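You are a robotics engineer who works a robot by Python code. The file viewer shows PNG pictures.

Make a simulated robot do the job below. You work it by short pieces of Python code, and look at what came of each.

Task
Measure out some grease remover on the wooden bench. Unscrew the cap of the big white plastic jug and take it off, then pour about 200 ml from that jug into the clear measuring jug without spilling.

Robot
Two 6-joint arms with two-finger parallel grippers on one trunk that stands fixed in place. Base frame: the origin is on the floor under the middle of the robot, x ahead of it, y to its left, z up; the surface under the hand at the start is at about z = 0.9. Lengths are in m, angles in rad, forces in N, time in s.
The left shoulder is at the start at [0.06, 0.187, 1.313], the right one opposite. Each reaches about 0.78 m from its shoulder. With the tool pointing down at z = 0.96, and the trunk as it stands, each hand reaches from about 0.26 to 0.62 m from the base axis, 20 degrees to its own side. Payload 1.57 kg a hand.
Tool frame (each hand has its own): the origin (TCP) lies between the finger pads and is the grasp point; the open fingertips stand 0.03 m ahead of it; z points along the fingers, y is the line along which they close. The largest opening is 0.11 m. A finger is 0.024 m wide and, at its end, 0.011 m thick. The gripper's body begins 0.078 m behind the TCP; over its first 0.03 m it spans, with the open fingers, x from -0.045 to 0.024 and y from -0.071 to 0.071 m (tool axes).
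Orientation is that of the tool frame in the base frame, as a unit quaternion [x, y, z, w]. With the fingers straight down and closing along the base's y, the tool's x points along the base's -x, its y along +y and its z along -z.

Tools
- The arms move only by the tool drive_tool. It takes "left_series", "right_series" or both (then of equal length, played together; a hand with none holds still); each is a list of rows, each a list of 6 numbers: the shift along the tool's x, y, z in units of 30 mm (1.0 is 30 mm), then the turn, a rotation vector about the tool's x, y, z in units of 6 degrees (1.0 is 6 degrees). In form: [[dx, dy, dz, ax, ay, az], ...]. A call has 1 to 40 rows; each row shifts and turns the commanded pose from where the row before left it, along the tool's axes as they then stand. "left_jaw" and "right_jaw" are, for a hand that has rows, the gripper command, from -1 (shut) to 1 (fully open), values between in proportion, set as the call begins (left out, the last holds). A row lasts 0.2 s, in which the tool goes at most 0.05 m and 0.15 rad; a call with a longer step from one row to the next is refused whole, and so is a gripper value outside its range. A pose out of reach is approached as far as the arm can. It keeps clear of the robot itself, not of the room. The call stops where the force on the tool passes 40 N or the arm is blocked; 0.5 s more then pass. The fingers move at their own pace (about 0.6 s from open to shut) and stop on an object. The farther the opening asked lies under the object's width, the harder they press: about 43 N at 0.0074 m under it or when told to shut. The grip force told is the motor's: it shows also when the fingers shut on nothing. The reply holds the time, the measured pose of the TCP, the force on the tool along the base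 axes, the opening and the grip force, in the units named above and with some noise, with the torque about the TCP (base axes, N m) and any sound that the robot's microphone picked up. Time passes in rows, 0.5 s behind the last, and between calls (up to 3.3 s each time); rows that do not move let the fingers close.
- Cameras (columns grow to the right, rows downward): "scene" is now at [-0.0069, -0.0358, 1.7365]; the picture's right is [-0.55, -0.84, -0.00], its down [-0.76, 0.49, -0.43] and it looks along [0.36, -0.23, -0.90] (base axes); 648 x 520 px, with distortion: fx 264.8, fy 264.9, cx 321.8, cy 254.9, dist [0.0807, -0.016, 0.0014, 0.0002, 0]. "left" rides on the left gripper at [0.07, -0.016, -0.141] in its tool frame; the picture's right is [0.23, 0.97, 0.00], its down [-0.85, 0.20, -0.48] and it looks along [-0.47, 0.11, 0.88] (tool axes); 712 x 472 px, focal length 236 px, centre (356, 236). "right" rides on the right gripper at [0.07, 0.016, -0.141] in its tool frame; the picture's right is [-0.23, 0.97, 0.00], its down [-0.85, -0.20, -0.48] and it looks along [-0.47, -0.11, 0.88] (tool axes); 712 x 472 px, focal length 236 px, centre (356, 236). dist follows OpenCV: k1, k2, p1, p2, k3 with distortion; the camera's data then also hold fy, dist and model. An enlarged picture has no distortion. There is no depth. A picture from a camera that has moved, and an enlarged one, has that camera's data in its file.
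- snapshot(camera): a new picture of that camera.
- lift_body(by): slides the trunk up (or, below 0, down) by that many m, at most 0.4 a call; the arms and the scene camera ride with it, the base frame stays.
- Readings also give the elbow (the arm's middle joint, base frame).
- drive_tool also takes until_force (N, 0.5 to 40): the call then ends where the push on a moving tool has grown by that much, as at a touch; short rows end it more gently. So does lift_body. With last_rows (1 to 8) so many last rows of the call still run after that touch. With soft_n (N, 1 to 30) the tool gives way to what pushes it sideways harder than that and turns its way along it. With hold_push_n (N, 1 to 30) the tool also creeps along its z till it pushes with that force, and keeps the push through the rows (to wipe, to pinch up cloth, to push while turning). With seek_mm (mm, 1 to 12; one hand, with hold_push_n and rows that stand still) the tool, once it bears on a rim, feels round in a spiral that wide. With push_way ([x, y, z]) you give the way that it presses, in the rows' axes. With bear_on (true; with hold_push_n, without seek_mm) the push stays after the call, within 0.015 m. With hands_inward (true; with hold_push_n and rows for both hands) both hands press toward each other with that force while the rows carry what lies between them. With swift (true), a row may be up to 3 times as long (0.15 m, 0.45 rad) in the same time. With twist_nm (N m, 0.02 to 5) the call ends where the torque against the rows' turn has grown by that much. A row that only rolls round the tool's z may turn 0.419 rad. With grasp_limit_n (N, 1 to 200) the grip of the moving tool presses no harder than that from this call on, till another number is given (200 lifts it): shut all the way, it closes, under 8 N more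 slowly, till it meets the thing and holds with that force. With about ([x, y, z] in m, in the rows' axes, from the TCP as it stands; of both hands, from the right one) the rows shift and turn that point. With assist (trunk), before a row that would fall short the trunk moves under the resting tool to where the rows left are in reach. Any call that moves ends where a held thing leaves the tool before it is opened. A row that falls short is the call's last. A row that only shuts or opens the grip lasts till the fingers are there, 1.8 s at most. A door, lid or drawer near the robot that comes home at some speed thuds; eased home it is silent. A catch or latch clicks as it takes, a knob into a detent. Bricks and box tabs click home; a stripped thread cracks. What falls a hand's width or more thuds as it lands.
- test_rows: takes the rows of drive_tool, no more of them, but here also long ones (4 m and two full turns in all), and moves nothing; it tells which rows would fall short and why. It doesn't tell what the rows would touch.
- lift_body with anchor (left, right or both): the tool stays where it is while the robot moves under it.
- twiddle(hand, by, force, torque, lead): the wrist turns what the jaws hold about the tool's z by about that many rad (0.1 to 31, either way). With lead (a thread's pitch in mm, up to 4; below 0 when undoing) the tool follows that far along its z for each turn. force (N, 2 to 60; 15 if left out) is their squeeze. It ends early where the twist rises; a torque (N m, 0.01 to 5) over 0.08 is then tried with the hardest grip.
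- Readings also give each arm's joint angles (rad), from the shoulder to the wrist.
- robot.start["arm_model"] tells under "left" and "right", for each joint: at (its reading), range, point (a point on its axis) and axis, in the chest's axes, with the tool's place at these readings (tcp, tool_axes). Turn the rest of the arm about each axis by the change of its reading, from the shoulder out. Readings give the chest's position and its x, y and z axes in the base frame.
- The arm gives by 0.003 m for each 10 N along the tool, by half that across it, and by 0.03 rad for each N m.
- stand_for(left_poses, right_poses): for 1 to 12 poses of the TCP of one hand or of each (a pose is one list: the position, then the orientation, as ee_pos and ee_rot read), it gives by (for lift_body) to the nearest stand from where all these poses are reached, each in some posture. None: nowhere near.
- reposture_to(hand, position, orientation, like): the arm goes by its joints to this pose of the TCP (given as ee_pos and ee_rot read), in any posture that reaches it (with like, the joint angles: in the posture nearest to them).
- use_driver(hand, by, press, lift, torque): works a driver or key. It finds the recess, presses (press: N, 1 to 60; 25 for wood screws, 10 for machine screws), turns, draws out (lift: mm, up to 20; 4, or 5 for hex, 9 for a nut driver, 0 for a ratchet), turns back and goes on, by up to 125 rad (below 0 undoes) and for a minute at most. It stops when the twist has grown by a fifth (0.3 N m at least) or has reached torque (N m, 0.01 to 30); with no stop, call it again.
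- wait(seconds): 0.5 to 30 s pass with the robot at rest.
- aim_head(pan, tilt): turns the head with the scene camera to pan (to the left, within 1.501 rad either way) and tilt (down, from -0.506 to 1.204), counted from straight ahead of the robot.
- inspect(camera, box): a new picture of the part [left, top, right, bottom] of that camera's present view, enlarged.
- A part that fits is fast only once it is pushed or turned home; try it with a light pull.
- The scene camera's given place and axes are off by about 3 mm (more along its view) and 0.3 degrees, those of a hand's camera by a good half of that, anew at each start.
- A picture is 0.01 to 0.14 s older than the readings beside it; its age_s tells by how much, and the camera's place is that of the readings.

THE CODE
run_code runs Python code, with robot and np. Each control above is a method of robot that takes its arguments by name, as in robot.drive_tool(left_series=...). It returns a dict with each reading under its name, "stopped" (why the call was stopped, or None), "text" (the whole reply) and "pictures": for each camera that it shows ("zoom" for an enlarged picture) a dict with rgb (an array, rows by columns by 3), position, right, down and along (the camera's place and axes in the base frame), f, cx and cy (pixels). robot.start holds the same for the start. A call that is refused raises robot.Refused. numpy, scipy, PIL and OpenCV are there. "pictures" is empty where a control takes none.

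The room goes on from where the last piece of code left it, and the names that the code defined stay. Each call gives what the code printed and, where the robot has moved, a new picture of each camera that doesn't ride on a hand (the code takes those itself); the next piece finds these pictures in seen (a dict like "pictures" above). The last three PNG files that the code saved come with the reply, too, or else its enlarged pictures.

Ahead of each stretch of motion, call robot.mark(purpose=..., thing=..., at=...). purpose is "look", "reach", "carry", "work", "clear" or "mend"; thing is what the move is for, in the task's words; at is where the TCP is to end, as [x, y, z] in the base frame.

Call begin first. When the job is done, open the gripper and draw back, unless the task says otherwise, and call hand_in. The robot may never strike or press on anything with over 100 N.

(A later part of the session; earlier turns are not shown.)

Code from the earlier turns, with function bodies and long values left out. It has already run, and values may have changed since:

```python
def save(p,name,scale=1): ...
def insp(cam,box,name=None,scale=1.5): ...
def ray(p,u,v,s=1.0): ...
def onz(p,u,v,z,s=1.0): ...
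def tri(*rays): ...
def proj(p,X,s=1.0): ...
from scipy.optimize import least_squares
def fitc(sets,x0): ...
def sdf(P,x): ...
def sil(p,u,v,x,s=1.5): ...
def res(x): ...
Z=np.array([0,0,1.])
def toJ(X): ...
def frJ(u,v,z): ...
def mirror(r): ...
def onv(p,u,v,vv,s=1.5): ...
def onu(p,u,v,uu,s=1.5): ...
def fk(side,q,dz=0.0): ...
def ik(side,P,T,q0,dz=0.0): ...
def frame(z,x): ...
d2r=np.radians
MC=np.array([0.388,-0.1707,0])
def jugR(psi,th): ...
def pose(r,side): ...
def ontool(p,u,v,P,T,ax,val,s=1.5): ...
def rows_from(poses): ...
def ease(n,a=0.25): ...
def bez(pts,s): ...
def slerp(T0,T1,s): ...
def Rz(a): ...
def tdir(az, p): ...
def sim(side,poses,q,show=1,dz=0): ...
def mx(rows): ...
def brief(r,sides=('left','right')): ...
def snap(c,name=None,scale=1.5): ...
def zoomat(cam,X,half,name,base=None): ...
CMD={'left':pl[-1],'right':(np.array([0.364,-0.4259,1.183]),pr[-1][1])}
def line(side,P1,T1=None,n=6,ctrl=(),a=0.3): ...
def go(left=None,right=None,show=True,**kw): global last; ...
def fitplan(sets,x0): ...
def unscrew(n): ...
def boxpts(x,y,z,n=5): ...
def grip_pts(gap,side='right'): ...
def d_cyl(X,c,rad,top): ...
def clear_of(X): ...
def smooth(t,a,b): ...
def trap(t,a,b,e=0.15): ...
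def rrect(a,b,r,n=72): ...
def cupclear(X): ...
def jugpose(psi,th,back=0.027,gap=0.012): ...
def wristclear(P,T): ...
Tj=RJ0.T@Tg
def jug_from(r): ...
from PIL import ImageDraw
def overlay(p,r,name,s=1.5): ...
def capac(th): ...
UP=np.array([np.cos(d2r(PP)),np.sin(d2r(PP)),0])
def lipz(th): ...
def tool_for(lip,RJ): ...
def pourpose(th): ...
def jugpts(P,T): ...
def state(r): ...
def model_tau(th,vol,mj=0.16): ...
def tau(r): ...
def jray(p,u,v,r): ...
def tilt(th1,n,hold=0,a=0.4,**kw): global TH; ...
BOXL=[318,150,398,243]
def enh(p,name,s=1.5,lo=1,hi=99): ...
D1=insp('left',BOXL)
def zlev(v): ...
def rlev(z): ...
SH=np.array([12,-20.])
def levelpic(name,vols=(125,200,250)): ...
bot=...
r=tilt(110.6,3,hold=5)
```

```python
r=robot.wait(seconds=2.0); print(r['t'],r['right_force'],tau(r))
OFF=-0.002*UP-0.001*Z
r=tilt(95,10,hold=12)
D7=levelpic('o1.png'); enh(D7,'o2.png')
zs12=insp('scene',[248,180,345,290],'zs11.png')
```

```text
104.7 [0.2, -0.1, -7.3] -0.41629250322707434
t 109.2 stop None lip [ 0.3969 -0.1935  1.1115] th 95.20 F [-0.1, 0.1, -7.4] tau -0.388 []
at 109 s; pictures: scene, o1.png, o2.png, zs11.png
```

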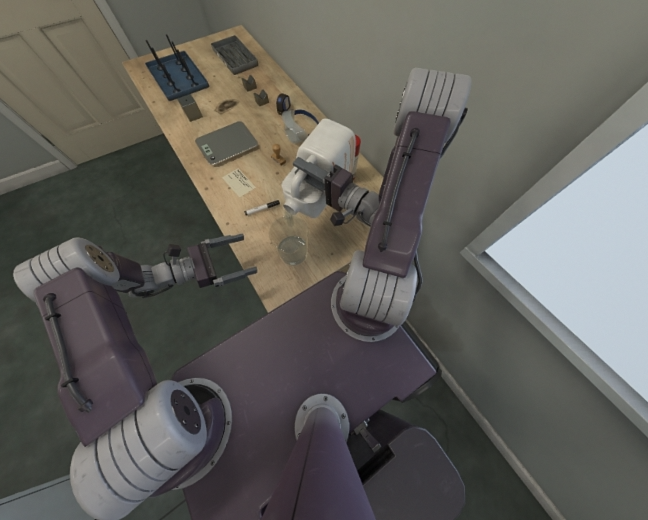

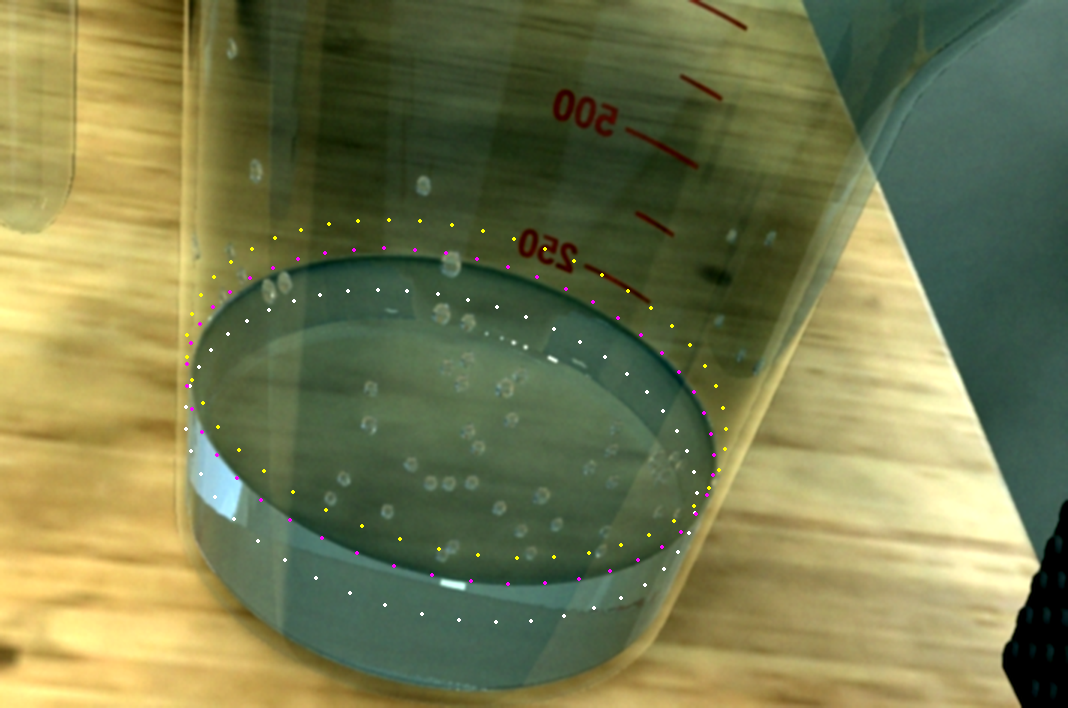

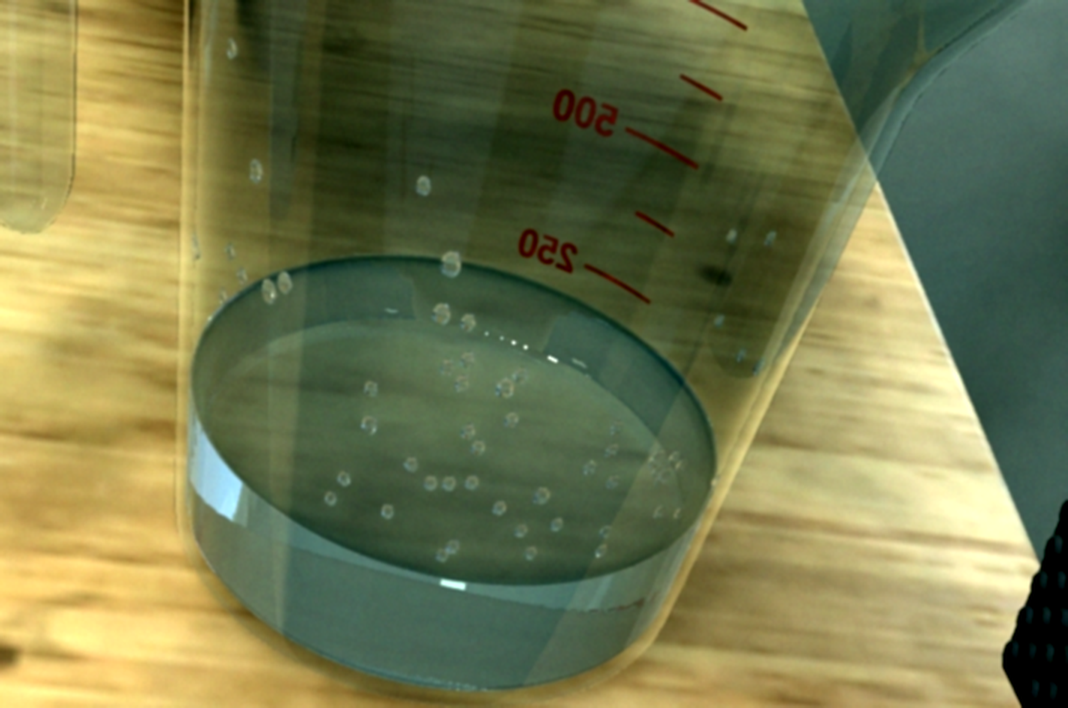

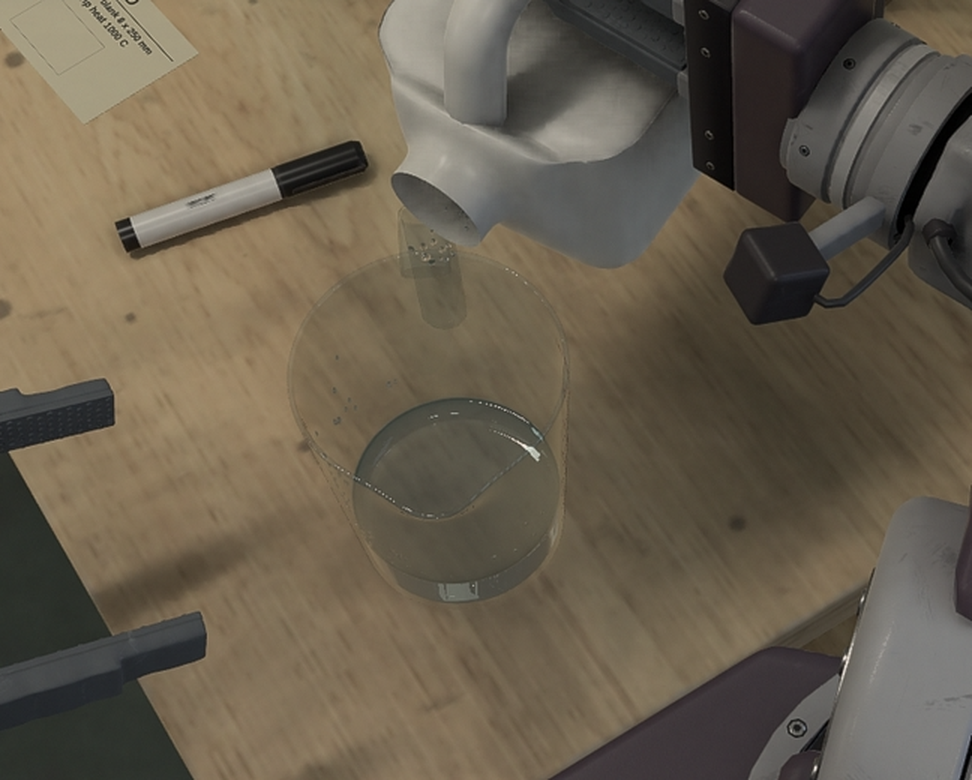

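```python
top=[(193,380),(207,325),(250,286),(320,262),(390,255),(500,270),(580,298),(640,338),(690,392),(716,460),(690,528),(620,570),(520,586),(420,574),(320,535),(240,478),(205,430)]
f=lambda x:[np.hypot(*(onz(D7,u,v,x[0],1.5)[:2]-np.array([0.3852,-0.1738])))-x[1] for u,v in top]
q=least_squares(f,[0.93,0.05]); h=q.x[0]-0.905; r0,r1=0.0479,q.x[1]; print(q.x,'depth',h,'ml',np.pi*h*(r0*r0+r0*r1+r1*r1)/3*1e6)
a=insp('right',[60,40,260,190],'o1.png'); b=insp('left',[320,0,430,80],'o2.png')
```

```text
[0.932  0.0501] depth 0.026984081525892822 ml 203.674128809073
at 109 s; pictures: o1.png, o2.png
```

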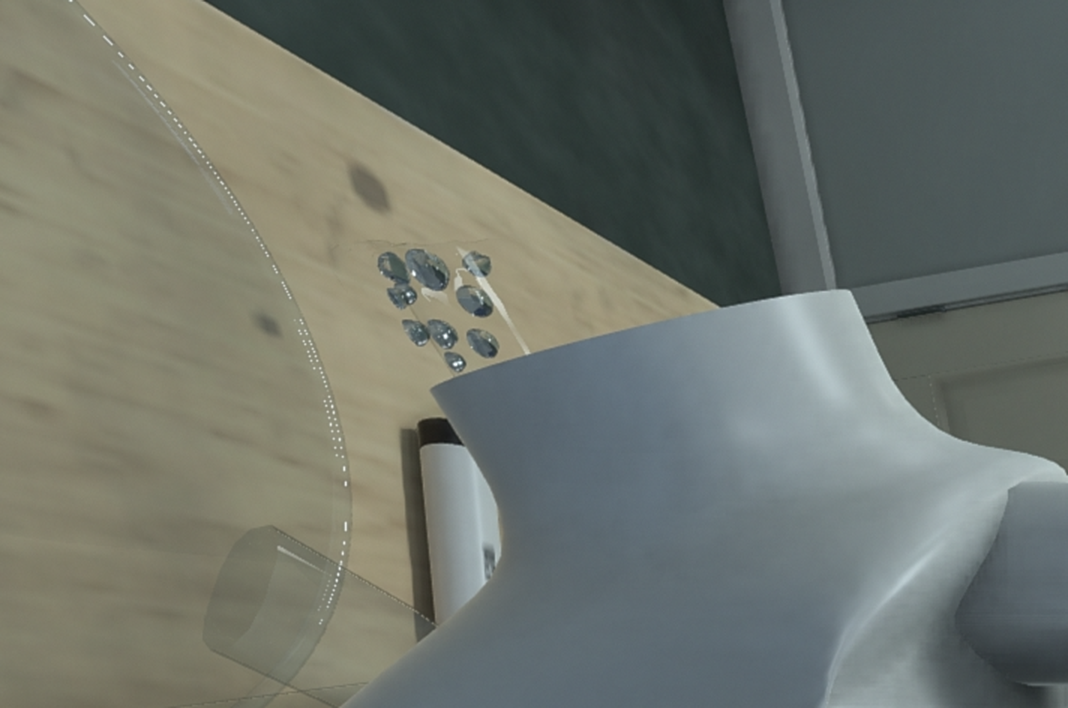

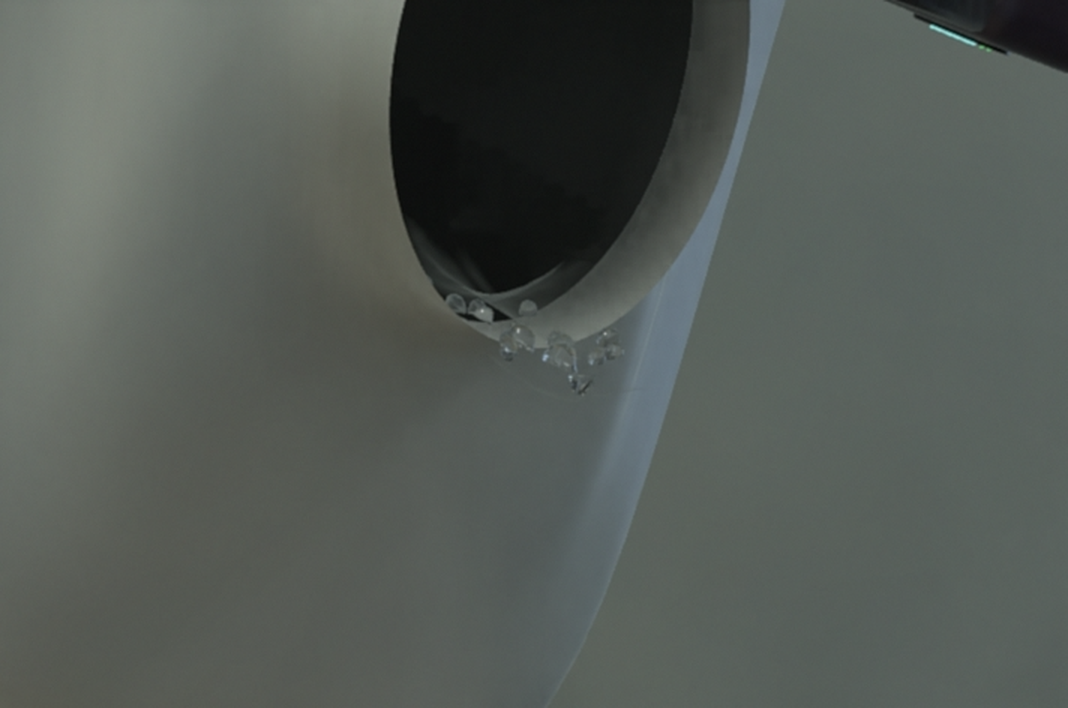

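```python
PSI=106.0; JC=np.array([0.367,-0.418,0]); U=np.array([np.cos(d2r(PSI)),np.sin(d2r(PSI)),0]); V=np.cross(Z,U)
RJe=jugR(d2r(PSI),0)
Pe=JC+0.9*Z+RJe@np.array([-0.0687,0.0013,0.1678])+0.014*Z; Te=jugR(d2r(PSI),d2r(0.2))@Tj
P0,T0=CMD['right']; P1,T1=pourpose(65)
dense=[(pourpose(t)[0]+0.006*Z*(95-t)/30,pourpose(t)[1]) for t in np.linspace(95,65,31)]; P1=dense[-1][0]
dense+=[(bez([P1,P1+[0.005,-0.06,0.0],Pe+[-0.005,0.015,0.09],Pe],s),slerp(T1,Te,min(1,s/0.92)*(1+0.35*(1-min(1,s/0.92))))) for s in np.linspace(0,1,81)[1:]]
def at(s):
    x=s*(len(dense)-1); i=min(int(x),len(dense)-2); f=x-i
    return dense[i][0]*(1-f)+dense[i+1][0]*f, slerp(dense[i][1],dense[i+1][1],f)
pR=[at(s) for s in ease(38,0.15)]; pR[0]=(P0,T0)
cc=[cupclear(jugpts(*a)) for a in pR]; fl=[jugpts(*a)[:,2].min() for a in pR]; cn=min(d_cyl(jugpts(*a),[0.563,-0.529],0.034,1.075).min() for a in pR); w=min(wristclear(*a) for a in pR)
print(np.round(cc,3),np.round(fl,3),cn,w,mx(rows_from(pR)))
t_=robot.test_rows(right_series=rows_from(pR))['text']; print(t_)
if min(cc)>0.009 and min(fl)>0.91 and cn>0.025 and w>0.075 and t_.startswith('every row'):
    robot.mark(purpose='carry',thing='big white plastic jug (back to its place)',at=(Pe-0.014*Z).tolist())
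    r=go(right=pR); print(state(r))
    R9=snap('right'); overlay(R9,r,'o1.png'); zl13=insp('left',[260,0,480,245],'o2.png')
```

```text
[0.013 0.013 0.013 0.013 0.013 0.013 0.014 0.015 0.016 0.017 0.016 0.017 0.018 0.022 0.026 0.031 0.036 0.039 0.043 0.046 0.049 0.052 0.056 0.059 0.063 0.066
 0.07  0.073 0.077 0.08  0.083 0.086 0.088 0.09  0.093 0.094 0.095 0.096 0.096] [1.052 1.052 1.053 1.053 1.054 1.047 1.037 1.027 1.018 1.008 0.998 0.991 0.984 0.979 0.974 0.97  0.967 0.964 0.962 0.96  0.958 0.957 0.956 0.955 0.955 0.954
 0.952 0.951 0.949 0.947 0.944 0.941 0.938 0.933 0.927 0.92  0.915 0.912 0.911] 0.04713902017823855 0.1024152846007148 (np.float64(0.010965402522524736), np.float64(0.06964395628540473))
every row is in reach
t 117.1 stopped None chest [0.0015, -0.0017, 1.3132]
  left [0.4087, -0.0155, 1.0255] [-0.519, 0.599, -0.401, -0.459] [0.3, 0.0, 0.1] [0.02, 0.0, 0.01] 0.1097 0.1 [0.086, 1.417, 0.0, 1.484, 1.297, 1.374, 0.234]
  right [0.3808, -0.4812, 1.0824] [0.719, 0.1, 0.682, -0.093] [1.6, -0.5, -7.3] [-0.55, -0.17, -0.04] 0.024 42.9 [1.335, 1.372, 0.0, 1.574, 1.524, 1.527, 0.19]
["right joints allow a turn about the tool's z of: [2.793, -3.142]"]
(array([ 0.3569, -0.3939,  1.1694]), np.float64(0.4807682276909283))
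at 117 s; pictures: scene, o1.png, o2.png
```

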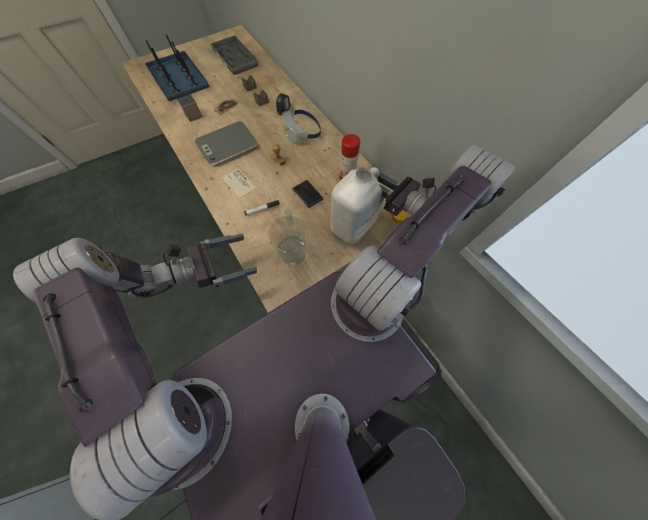

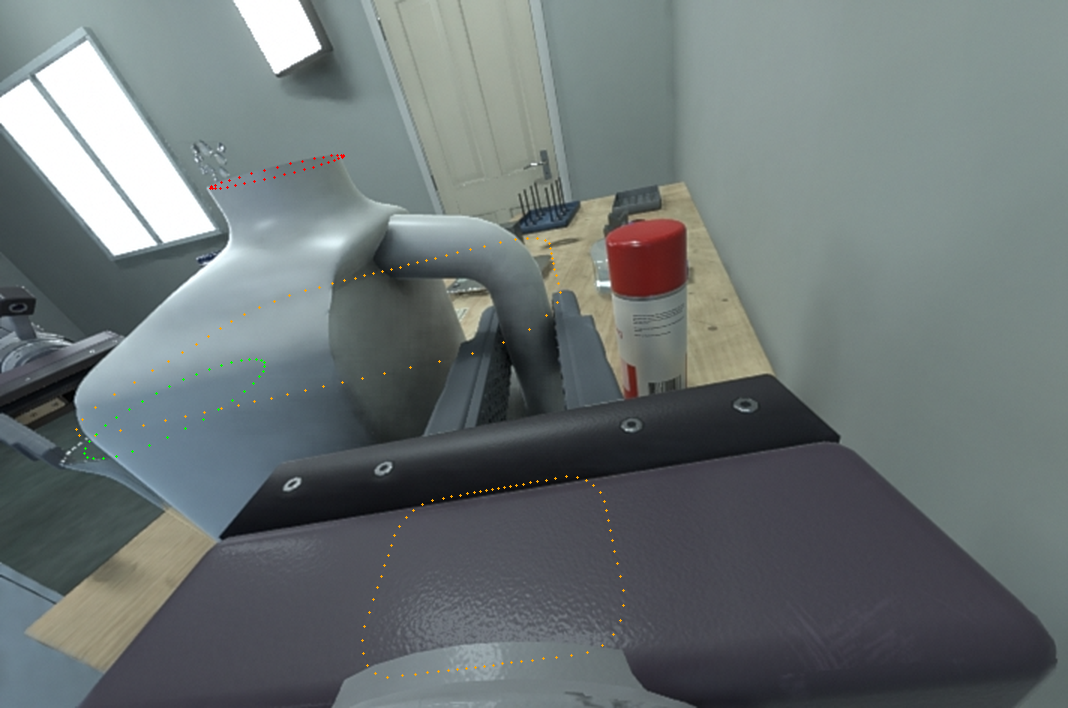

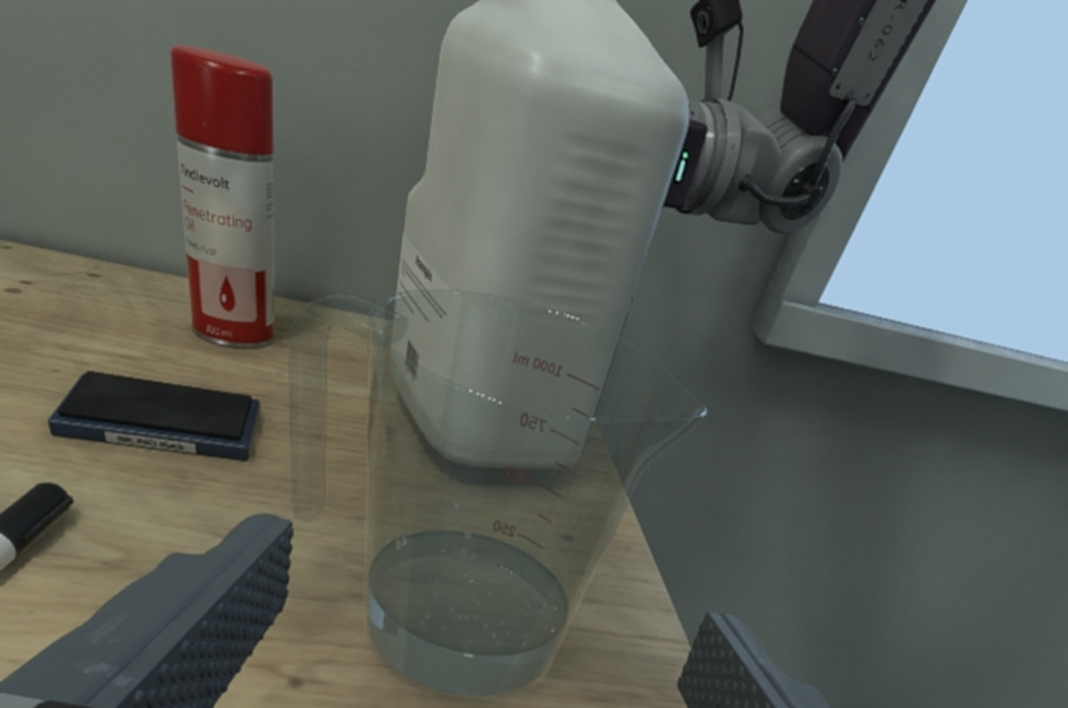

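```python
P0,T0=CMD['right']
r=go(right=[(P0-s*0.018*Z,T0) for s in np.linspace(0,1,10)],until_force=6.5)
print(state(r),toJ(np.array(r['right_ee_pos'])))
```

```text
t 119.5 stopped stopped in row 9 (right hand): the force on the tool changed by as much as was asked; the commanded pose now lies on the row's line, as far along as the tool got chest [0.0016, -0.0017, 1.3131]
  left [0.4088, -0.0156, 1.0254] [-0.52, 0.598, -0.402, -0.459] [0.2, -0.2, -0.1] [0.0, -0.01, -0.01] 0.1097 0.1 [0.086, 1.417, 0.0, 1.484, 1.297, 1.374, 0.234]
  right [0.3819, -0.481, 1.0682] [0.719, 0.096, 0.681, -0.097] [1.1, -1.0, -7.7] [-0.48, -0.11, -0.01] 0.024 42.9 [1.333, 1.421, 0.0, 1.531, 1.525, 1.527, 0.197]
["right joints allow a turn about the tool's z of: [2.793, -3.142]", "stopped in row 9 (right hand): the force on the tool changed by as much as was asked; the commanded pose now lies on the row's line, as far along as the tool got"]
(array([ 0.3583, -0.3947,  1.1563]), np.float64(0.17504048557776072)) [-0.0647  0.003   1.0682]
at 120 s; pictures: scene
```

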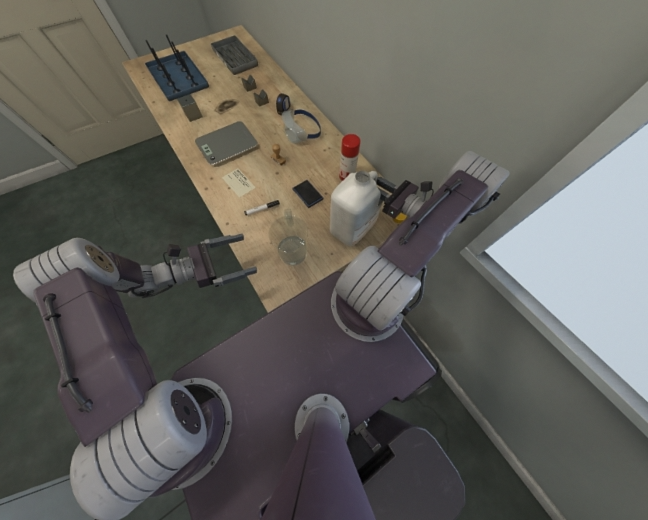

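```python
P0,T0=CMD['right']
p=line('right',P0-0.002*Z,n=2); r=go(right=p+[p[-1]]*2)
Pm,Tm=pose(r,'right')
if r['right_force'][2]>-4.5:
    JC=Pm+0.0687*U-0.0013*V; JC[2]=0; print('jug at',JC)
    P0,T0=CMD['right']; PB=P0+0.075*V-0.004*U+0.024*Z; TB=tdir(9,28)
    ts=np.linspace(0,1,11)
    pR=[(P0,T0)]*4+[(bez([P0,P0+0.05*V+0.008*Z,PB],trap(t,0,1,0.25)),slerp(T0,TB,trap(t,0.1,1,0.25))) for t in ts[1:]]
    w=min(wristclear(*a) for a in pR); t_=robot.test_rows(right_series=rows_from(pR))['text']; print(w,t_)
    if w>0.075 and t_.startswith('every row'):
        robot.mark(purpose='clear',thing='big white plastic jug',at=PB.tolist())
        r=go(right=pR,right_jaw=0.043/0.055-1)
        R10=snap('right','o1.png')
```

```text
t 120.4 stopped None chest [0.0008, -0.002, 1.3138]
  left [0.4084, -0.0155, 1.0256] [-0.52, 0.598, -0.402, -0.459] [-0.6, -0.2, -0.3] [-0.02, 0.0, -0.05] 0.1097 0.1 [0.086, 1.419, 0.0, 1.482, 1.297, 1.374, 0.234]
  right [0.3814, -0.4815, 1.0681] [0.719, 0.095, 0.681, -0.096] [1.8, -1.2, 0.2] [-0.01, -0.04, -0.01] 0.024 42.7 [1.333, 1.424, 0.0, 1.527, 1.527, 1.527, 0.197]
["right joints allow a turn about the tool's z of: [2.793, -3.142]"]
jug at [ 0.3637 -0.4151  0.    ]
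0.07519367752650874 every row is in reach
t 125.0 stopped None chest [0.0009, -0.0028, 1.3125]
  left [0.4083, -0.0151, 1.0257] [-0.52, 0.597, -0.403, -0.459] [-0.4, -0.3, -0.8] [0.03, 0.0, 0.0] 0.1097 0.1 [0.086, 1.419, 0.0, 1.482, 1.297, 1.374, 0.236]
  right [0.3112, -0.5051, 1.0903] [0.854, 0.069, 0.514, -0.034] [-0.6, -0.5, -0.3] [0.03, -0.03, 0.01] 0.0426 0.1 [1.463, 0.995, 0.0, 1.906, 1.408, 1.108, 0.255]
["right joints allow a turn about the tool's z of: [2.618, -3.142]"]
at 125 s; pictures: scene, o1.png
```

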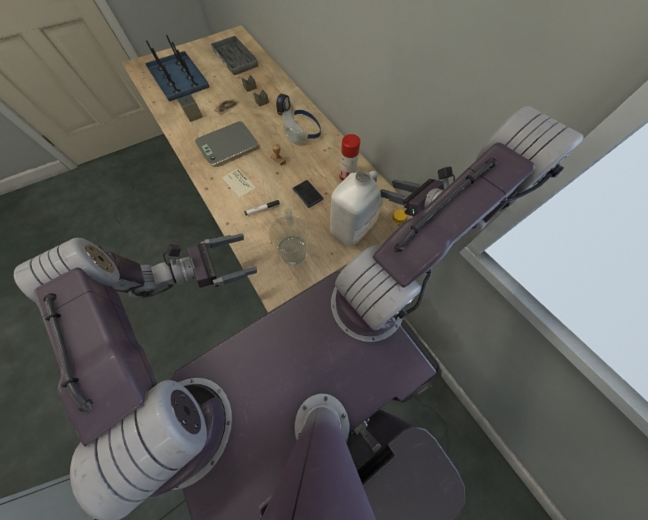

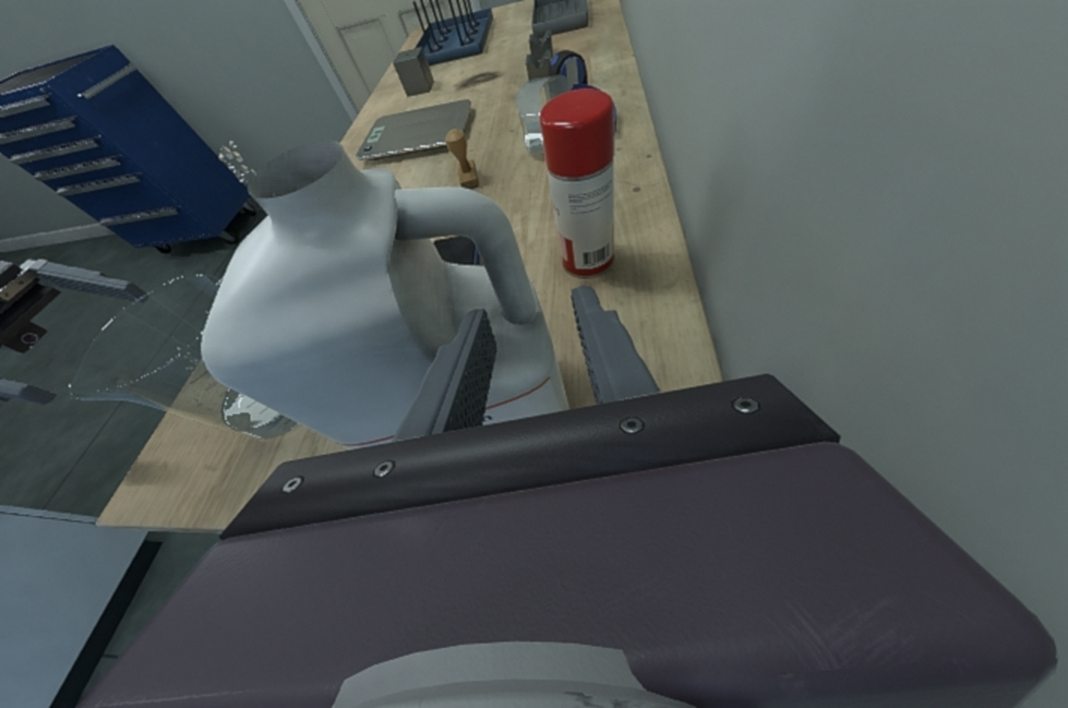

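```python
P0,T0=CMD['right']; PF=np.array([0.262,-0.495,1.28]); TF=tdir(0,57)
ss=ease(14,0.25)
pR=[(bez([P0,[0.275,-0.51,1.14],PF],s),slerp(T0,TF,1-(1-s)**2)) for s in ss]
PL0,TL0=CMD['left']; pL=[(PL0+s*np.array([0.005,0.055,0.03]),TL0) for s in ss]
w=min(wristclear(*a) for a in pR); t_=robot.test_rows(right_series=rows_from(pR),left_series=rows_from(pL))['text']
cj=[min(c['jug'],c['handle']) for c in [clear_of(grip_pts(0.043 if i<7 else 0.11)@T.T+P) for i,(P,T) in enumerate(pR)]]
print(w,t_,np.round(cj,3))
if w>0.074 and min(cj)>0.008 and t_.startswith('every row'):
    robot.mark(purpose='clear',thing='big white plastic jug',at=PF.tolist())
    r=go(right=pR[:8],left=pL[:8],show=False)
    if r['stopped'] is None: r=go(right=pR[7:],left=pL[7:],right_jaw=1.0)
    insp('scene',[240,130,420,310],'o1.png'); zoomat('left',MC+1.0*Z,85,'o2.png'); snap('right','o3.png')
```

```text
0.07831568015648434 every row is in reach [0.027 0.028 0.03  0.034 0.04  0.044 0.048 0.018 0.035 0.049 0.064 0.084 0.1   0.109 0.113]
t 128.8 stopped None chest [0.0009, -0.0015, 1.3126]
  left [0.4132, 0.0405, 1.0557] [-0.519, 0.598, -0.402, -0.459] [0.1, -0.2, -0.3] [0.02, 0.02, -0.03] 0.1097 0.1 [0.225, 1.337, 0.0, 1.499, 1.154, 1.431, 0.284]
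  right [0.2618, -0.4931, 1.2807] [0.958, 0.0, 0.286, 0.006] [0.4, -0.6, 0.0] [-0.04, -0.01, 0.0] 0.1099 0.1 [1.353, 0.164, 0.0, 1.97, 0.695, 0.984, 1.398]
["left joints allow a turn about the tool's z of: [3.142, -2.618]", "right joints allow a turn about the tool's z of: [1.571, -4.363]"]
at 129 s; pictures: scene, o1.png, o2.png, o3.png
```

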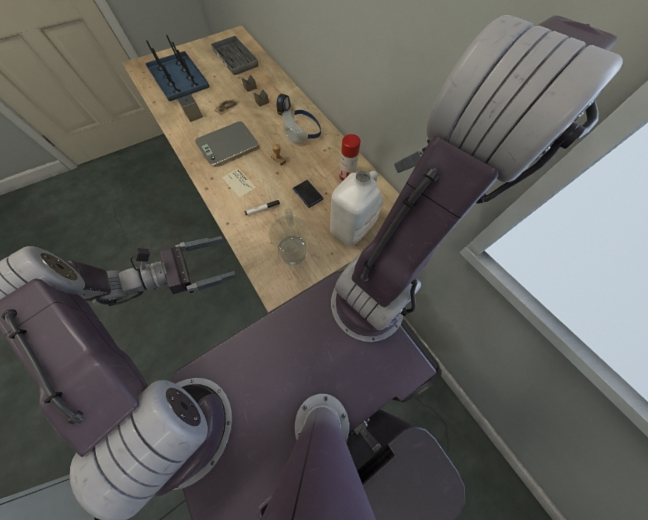

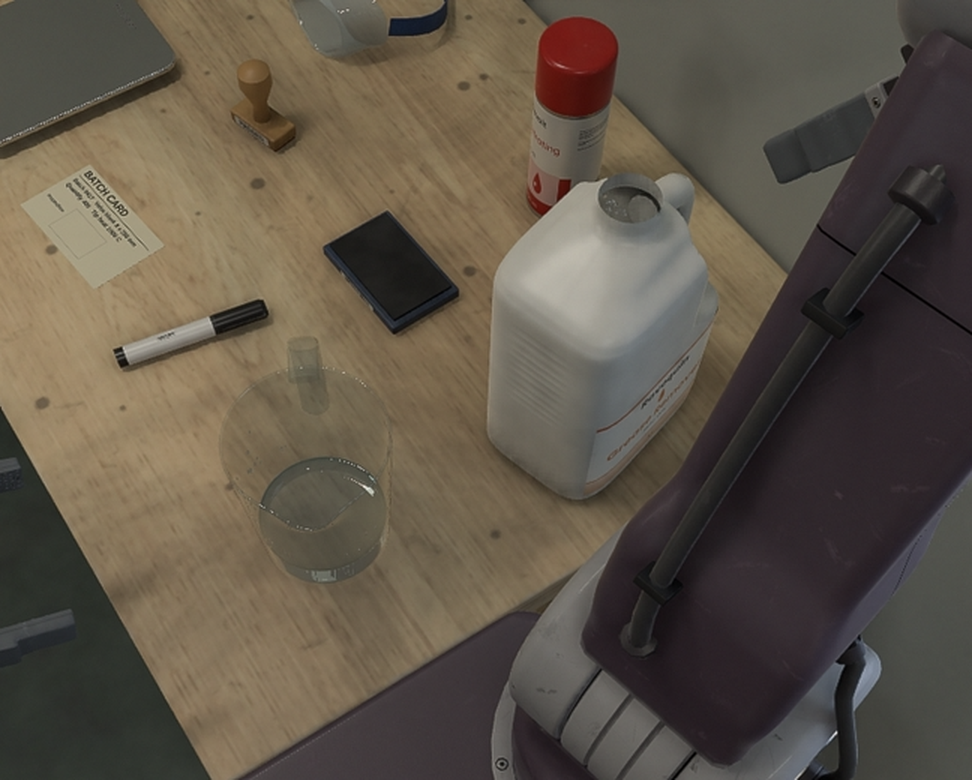

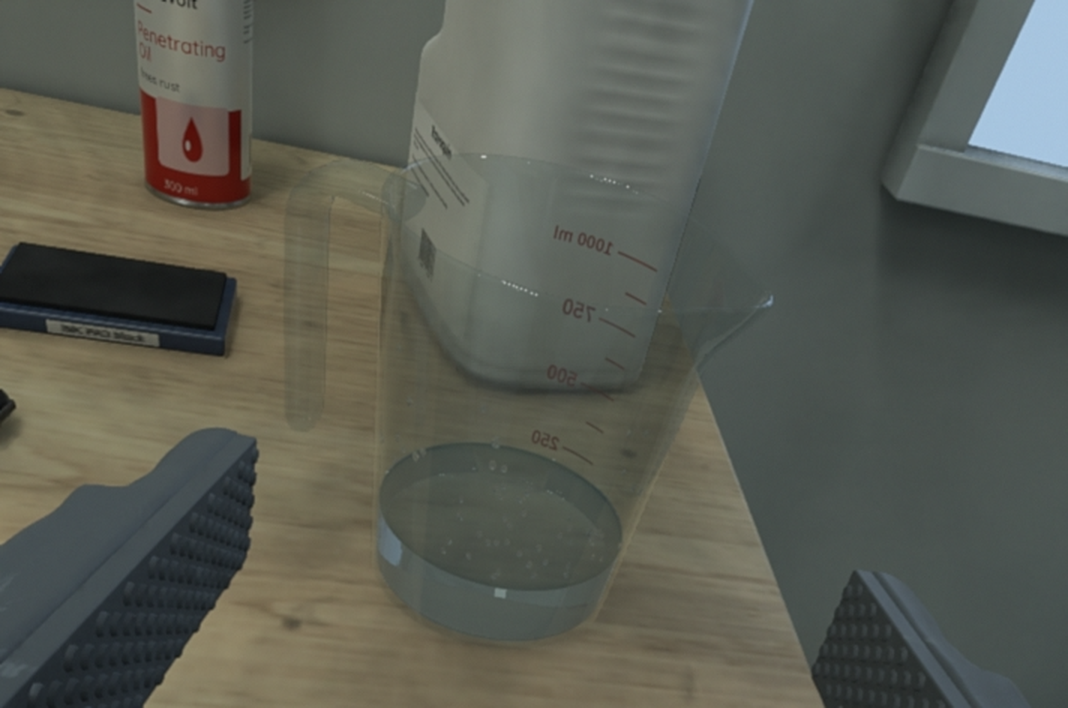

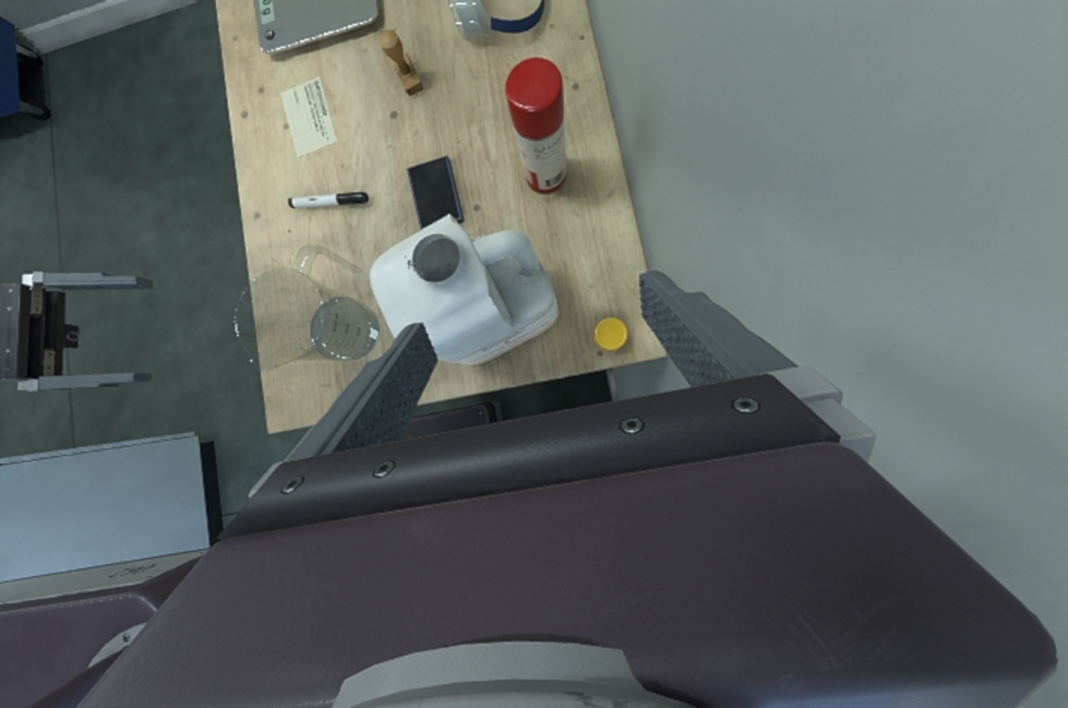

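Request:
hand_in()

```text
Handed in.
```

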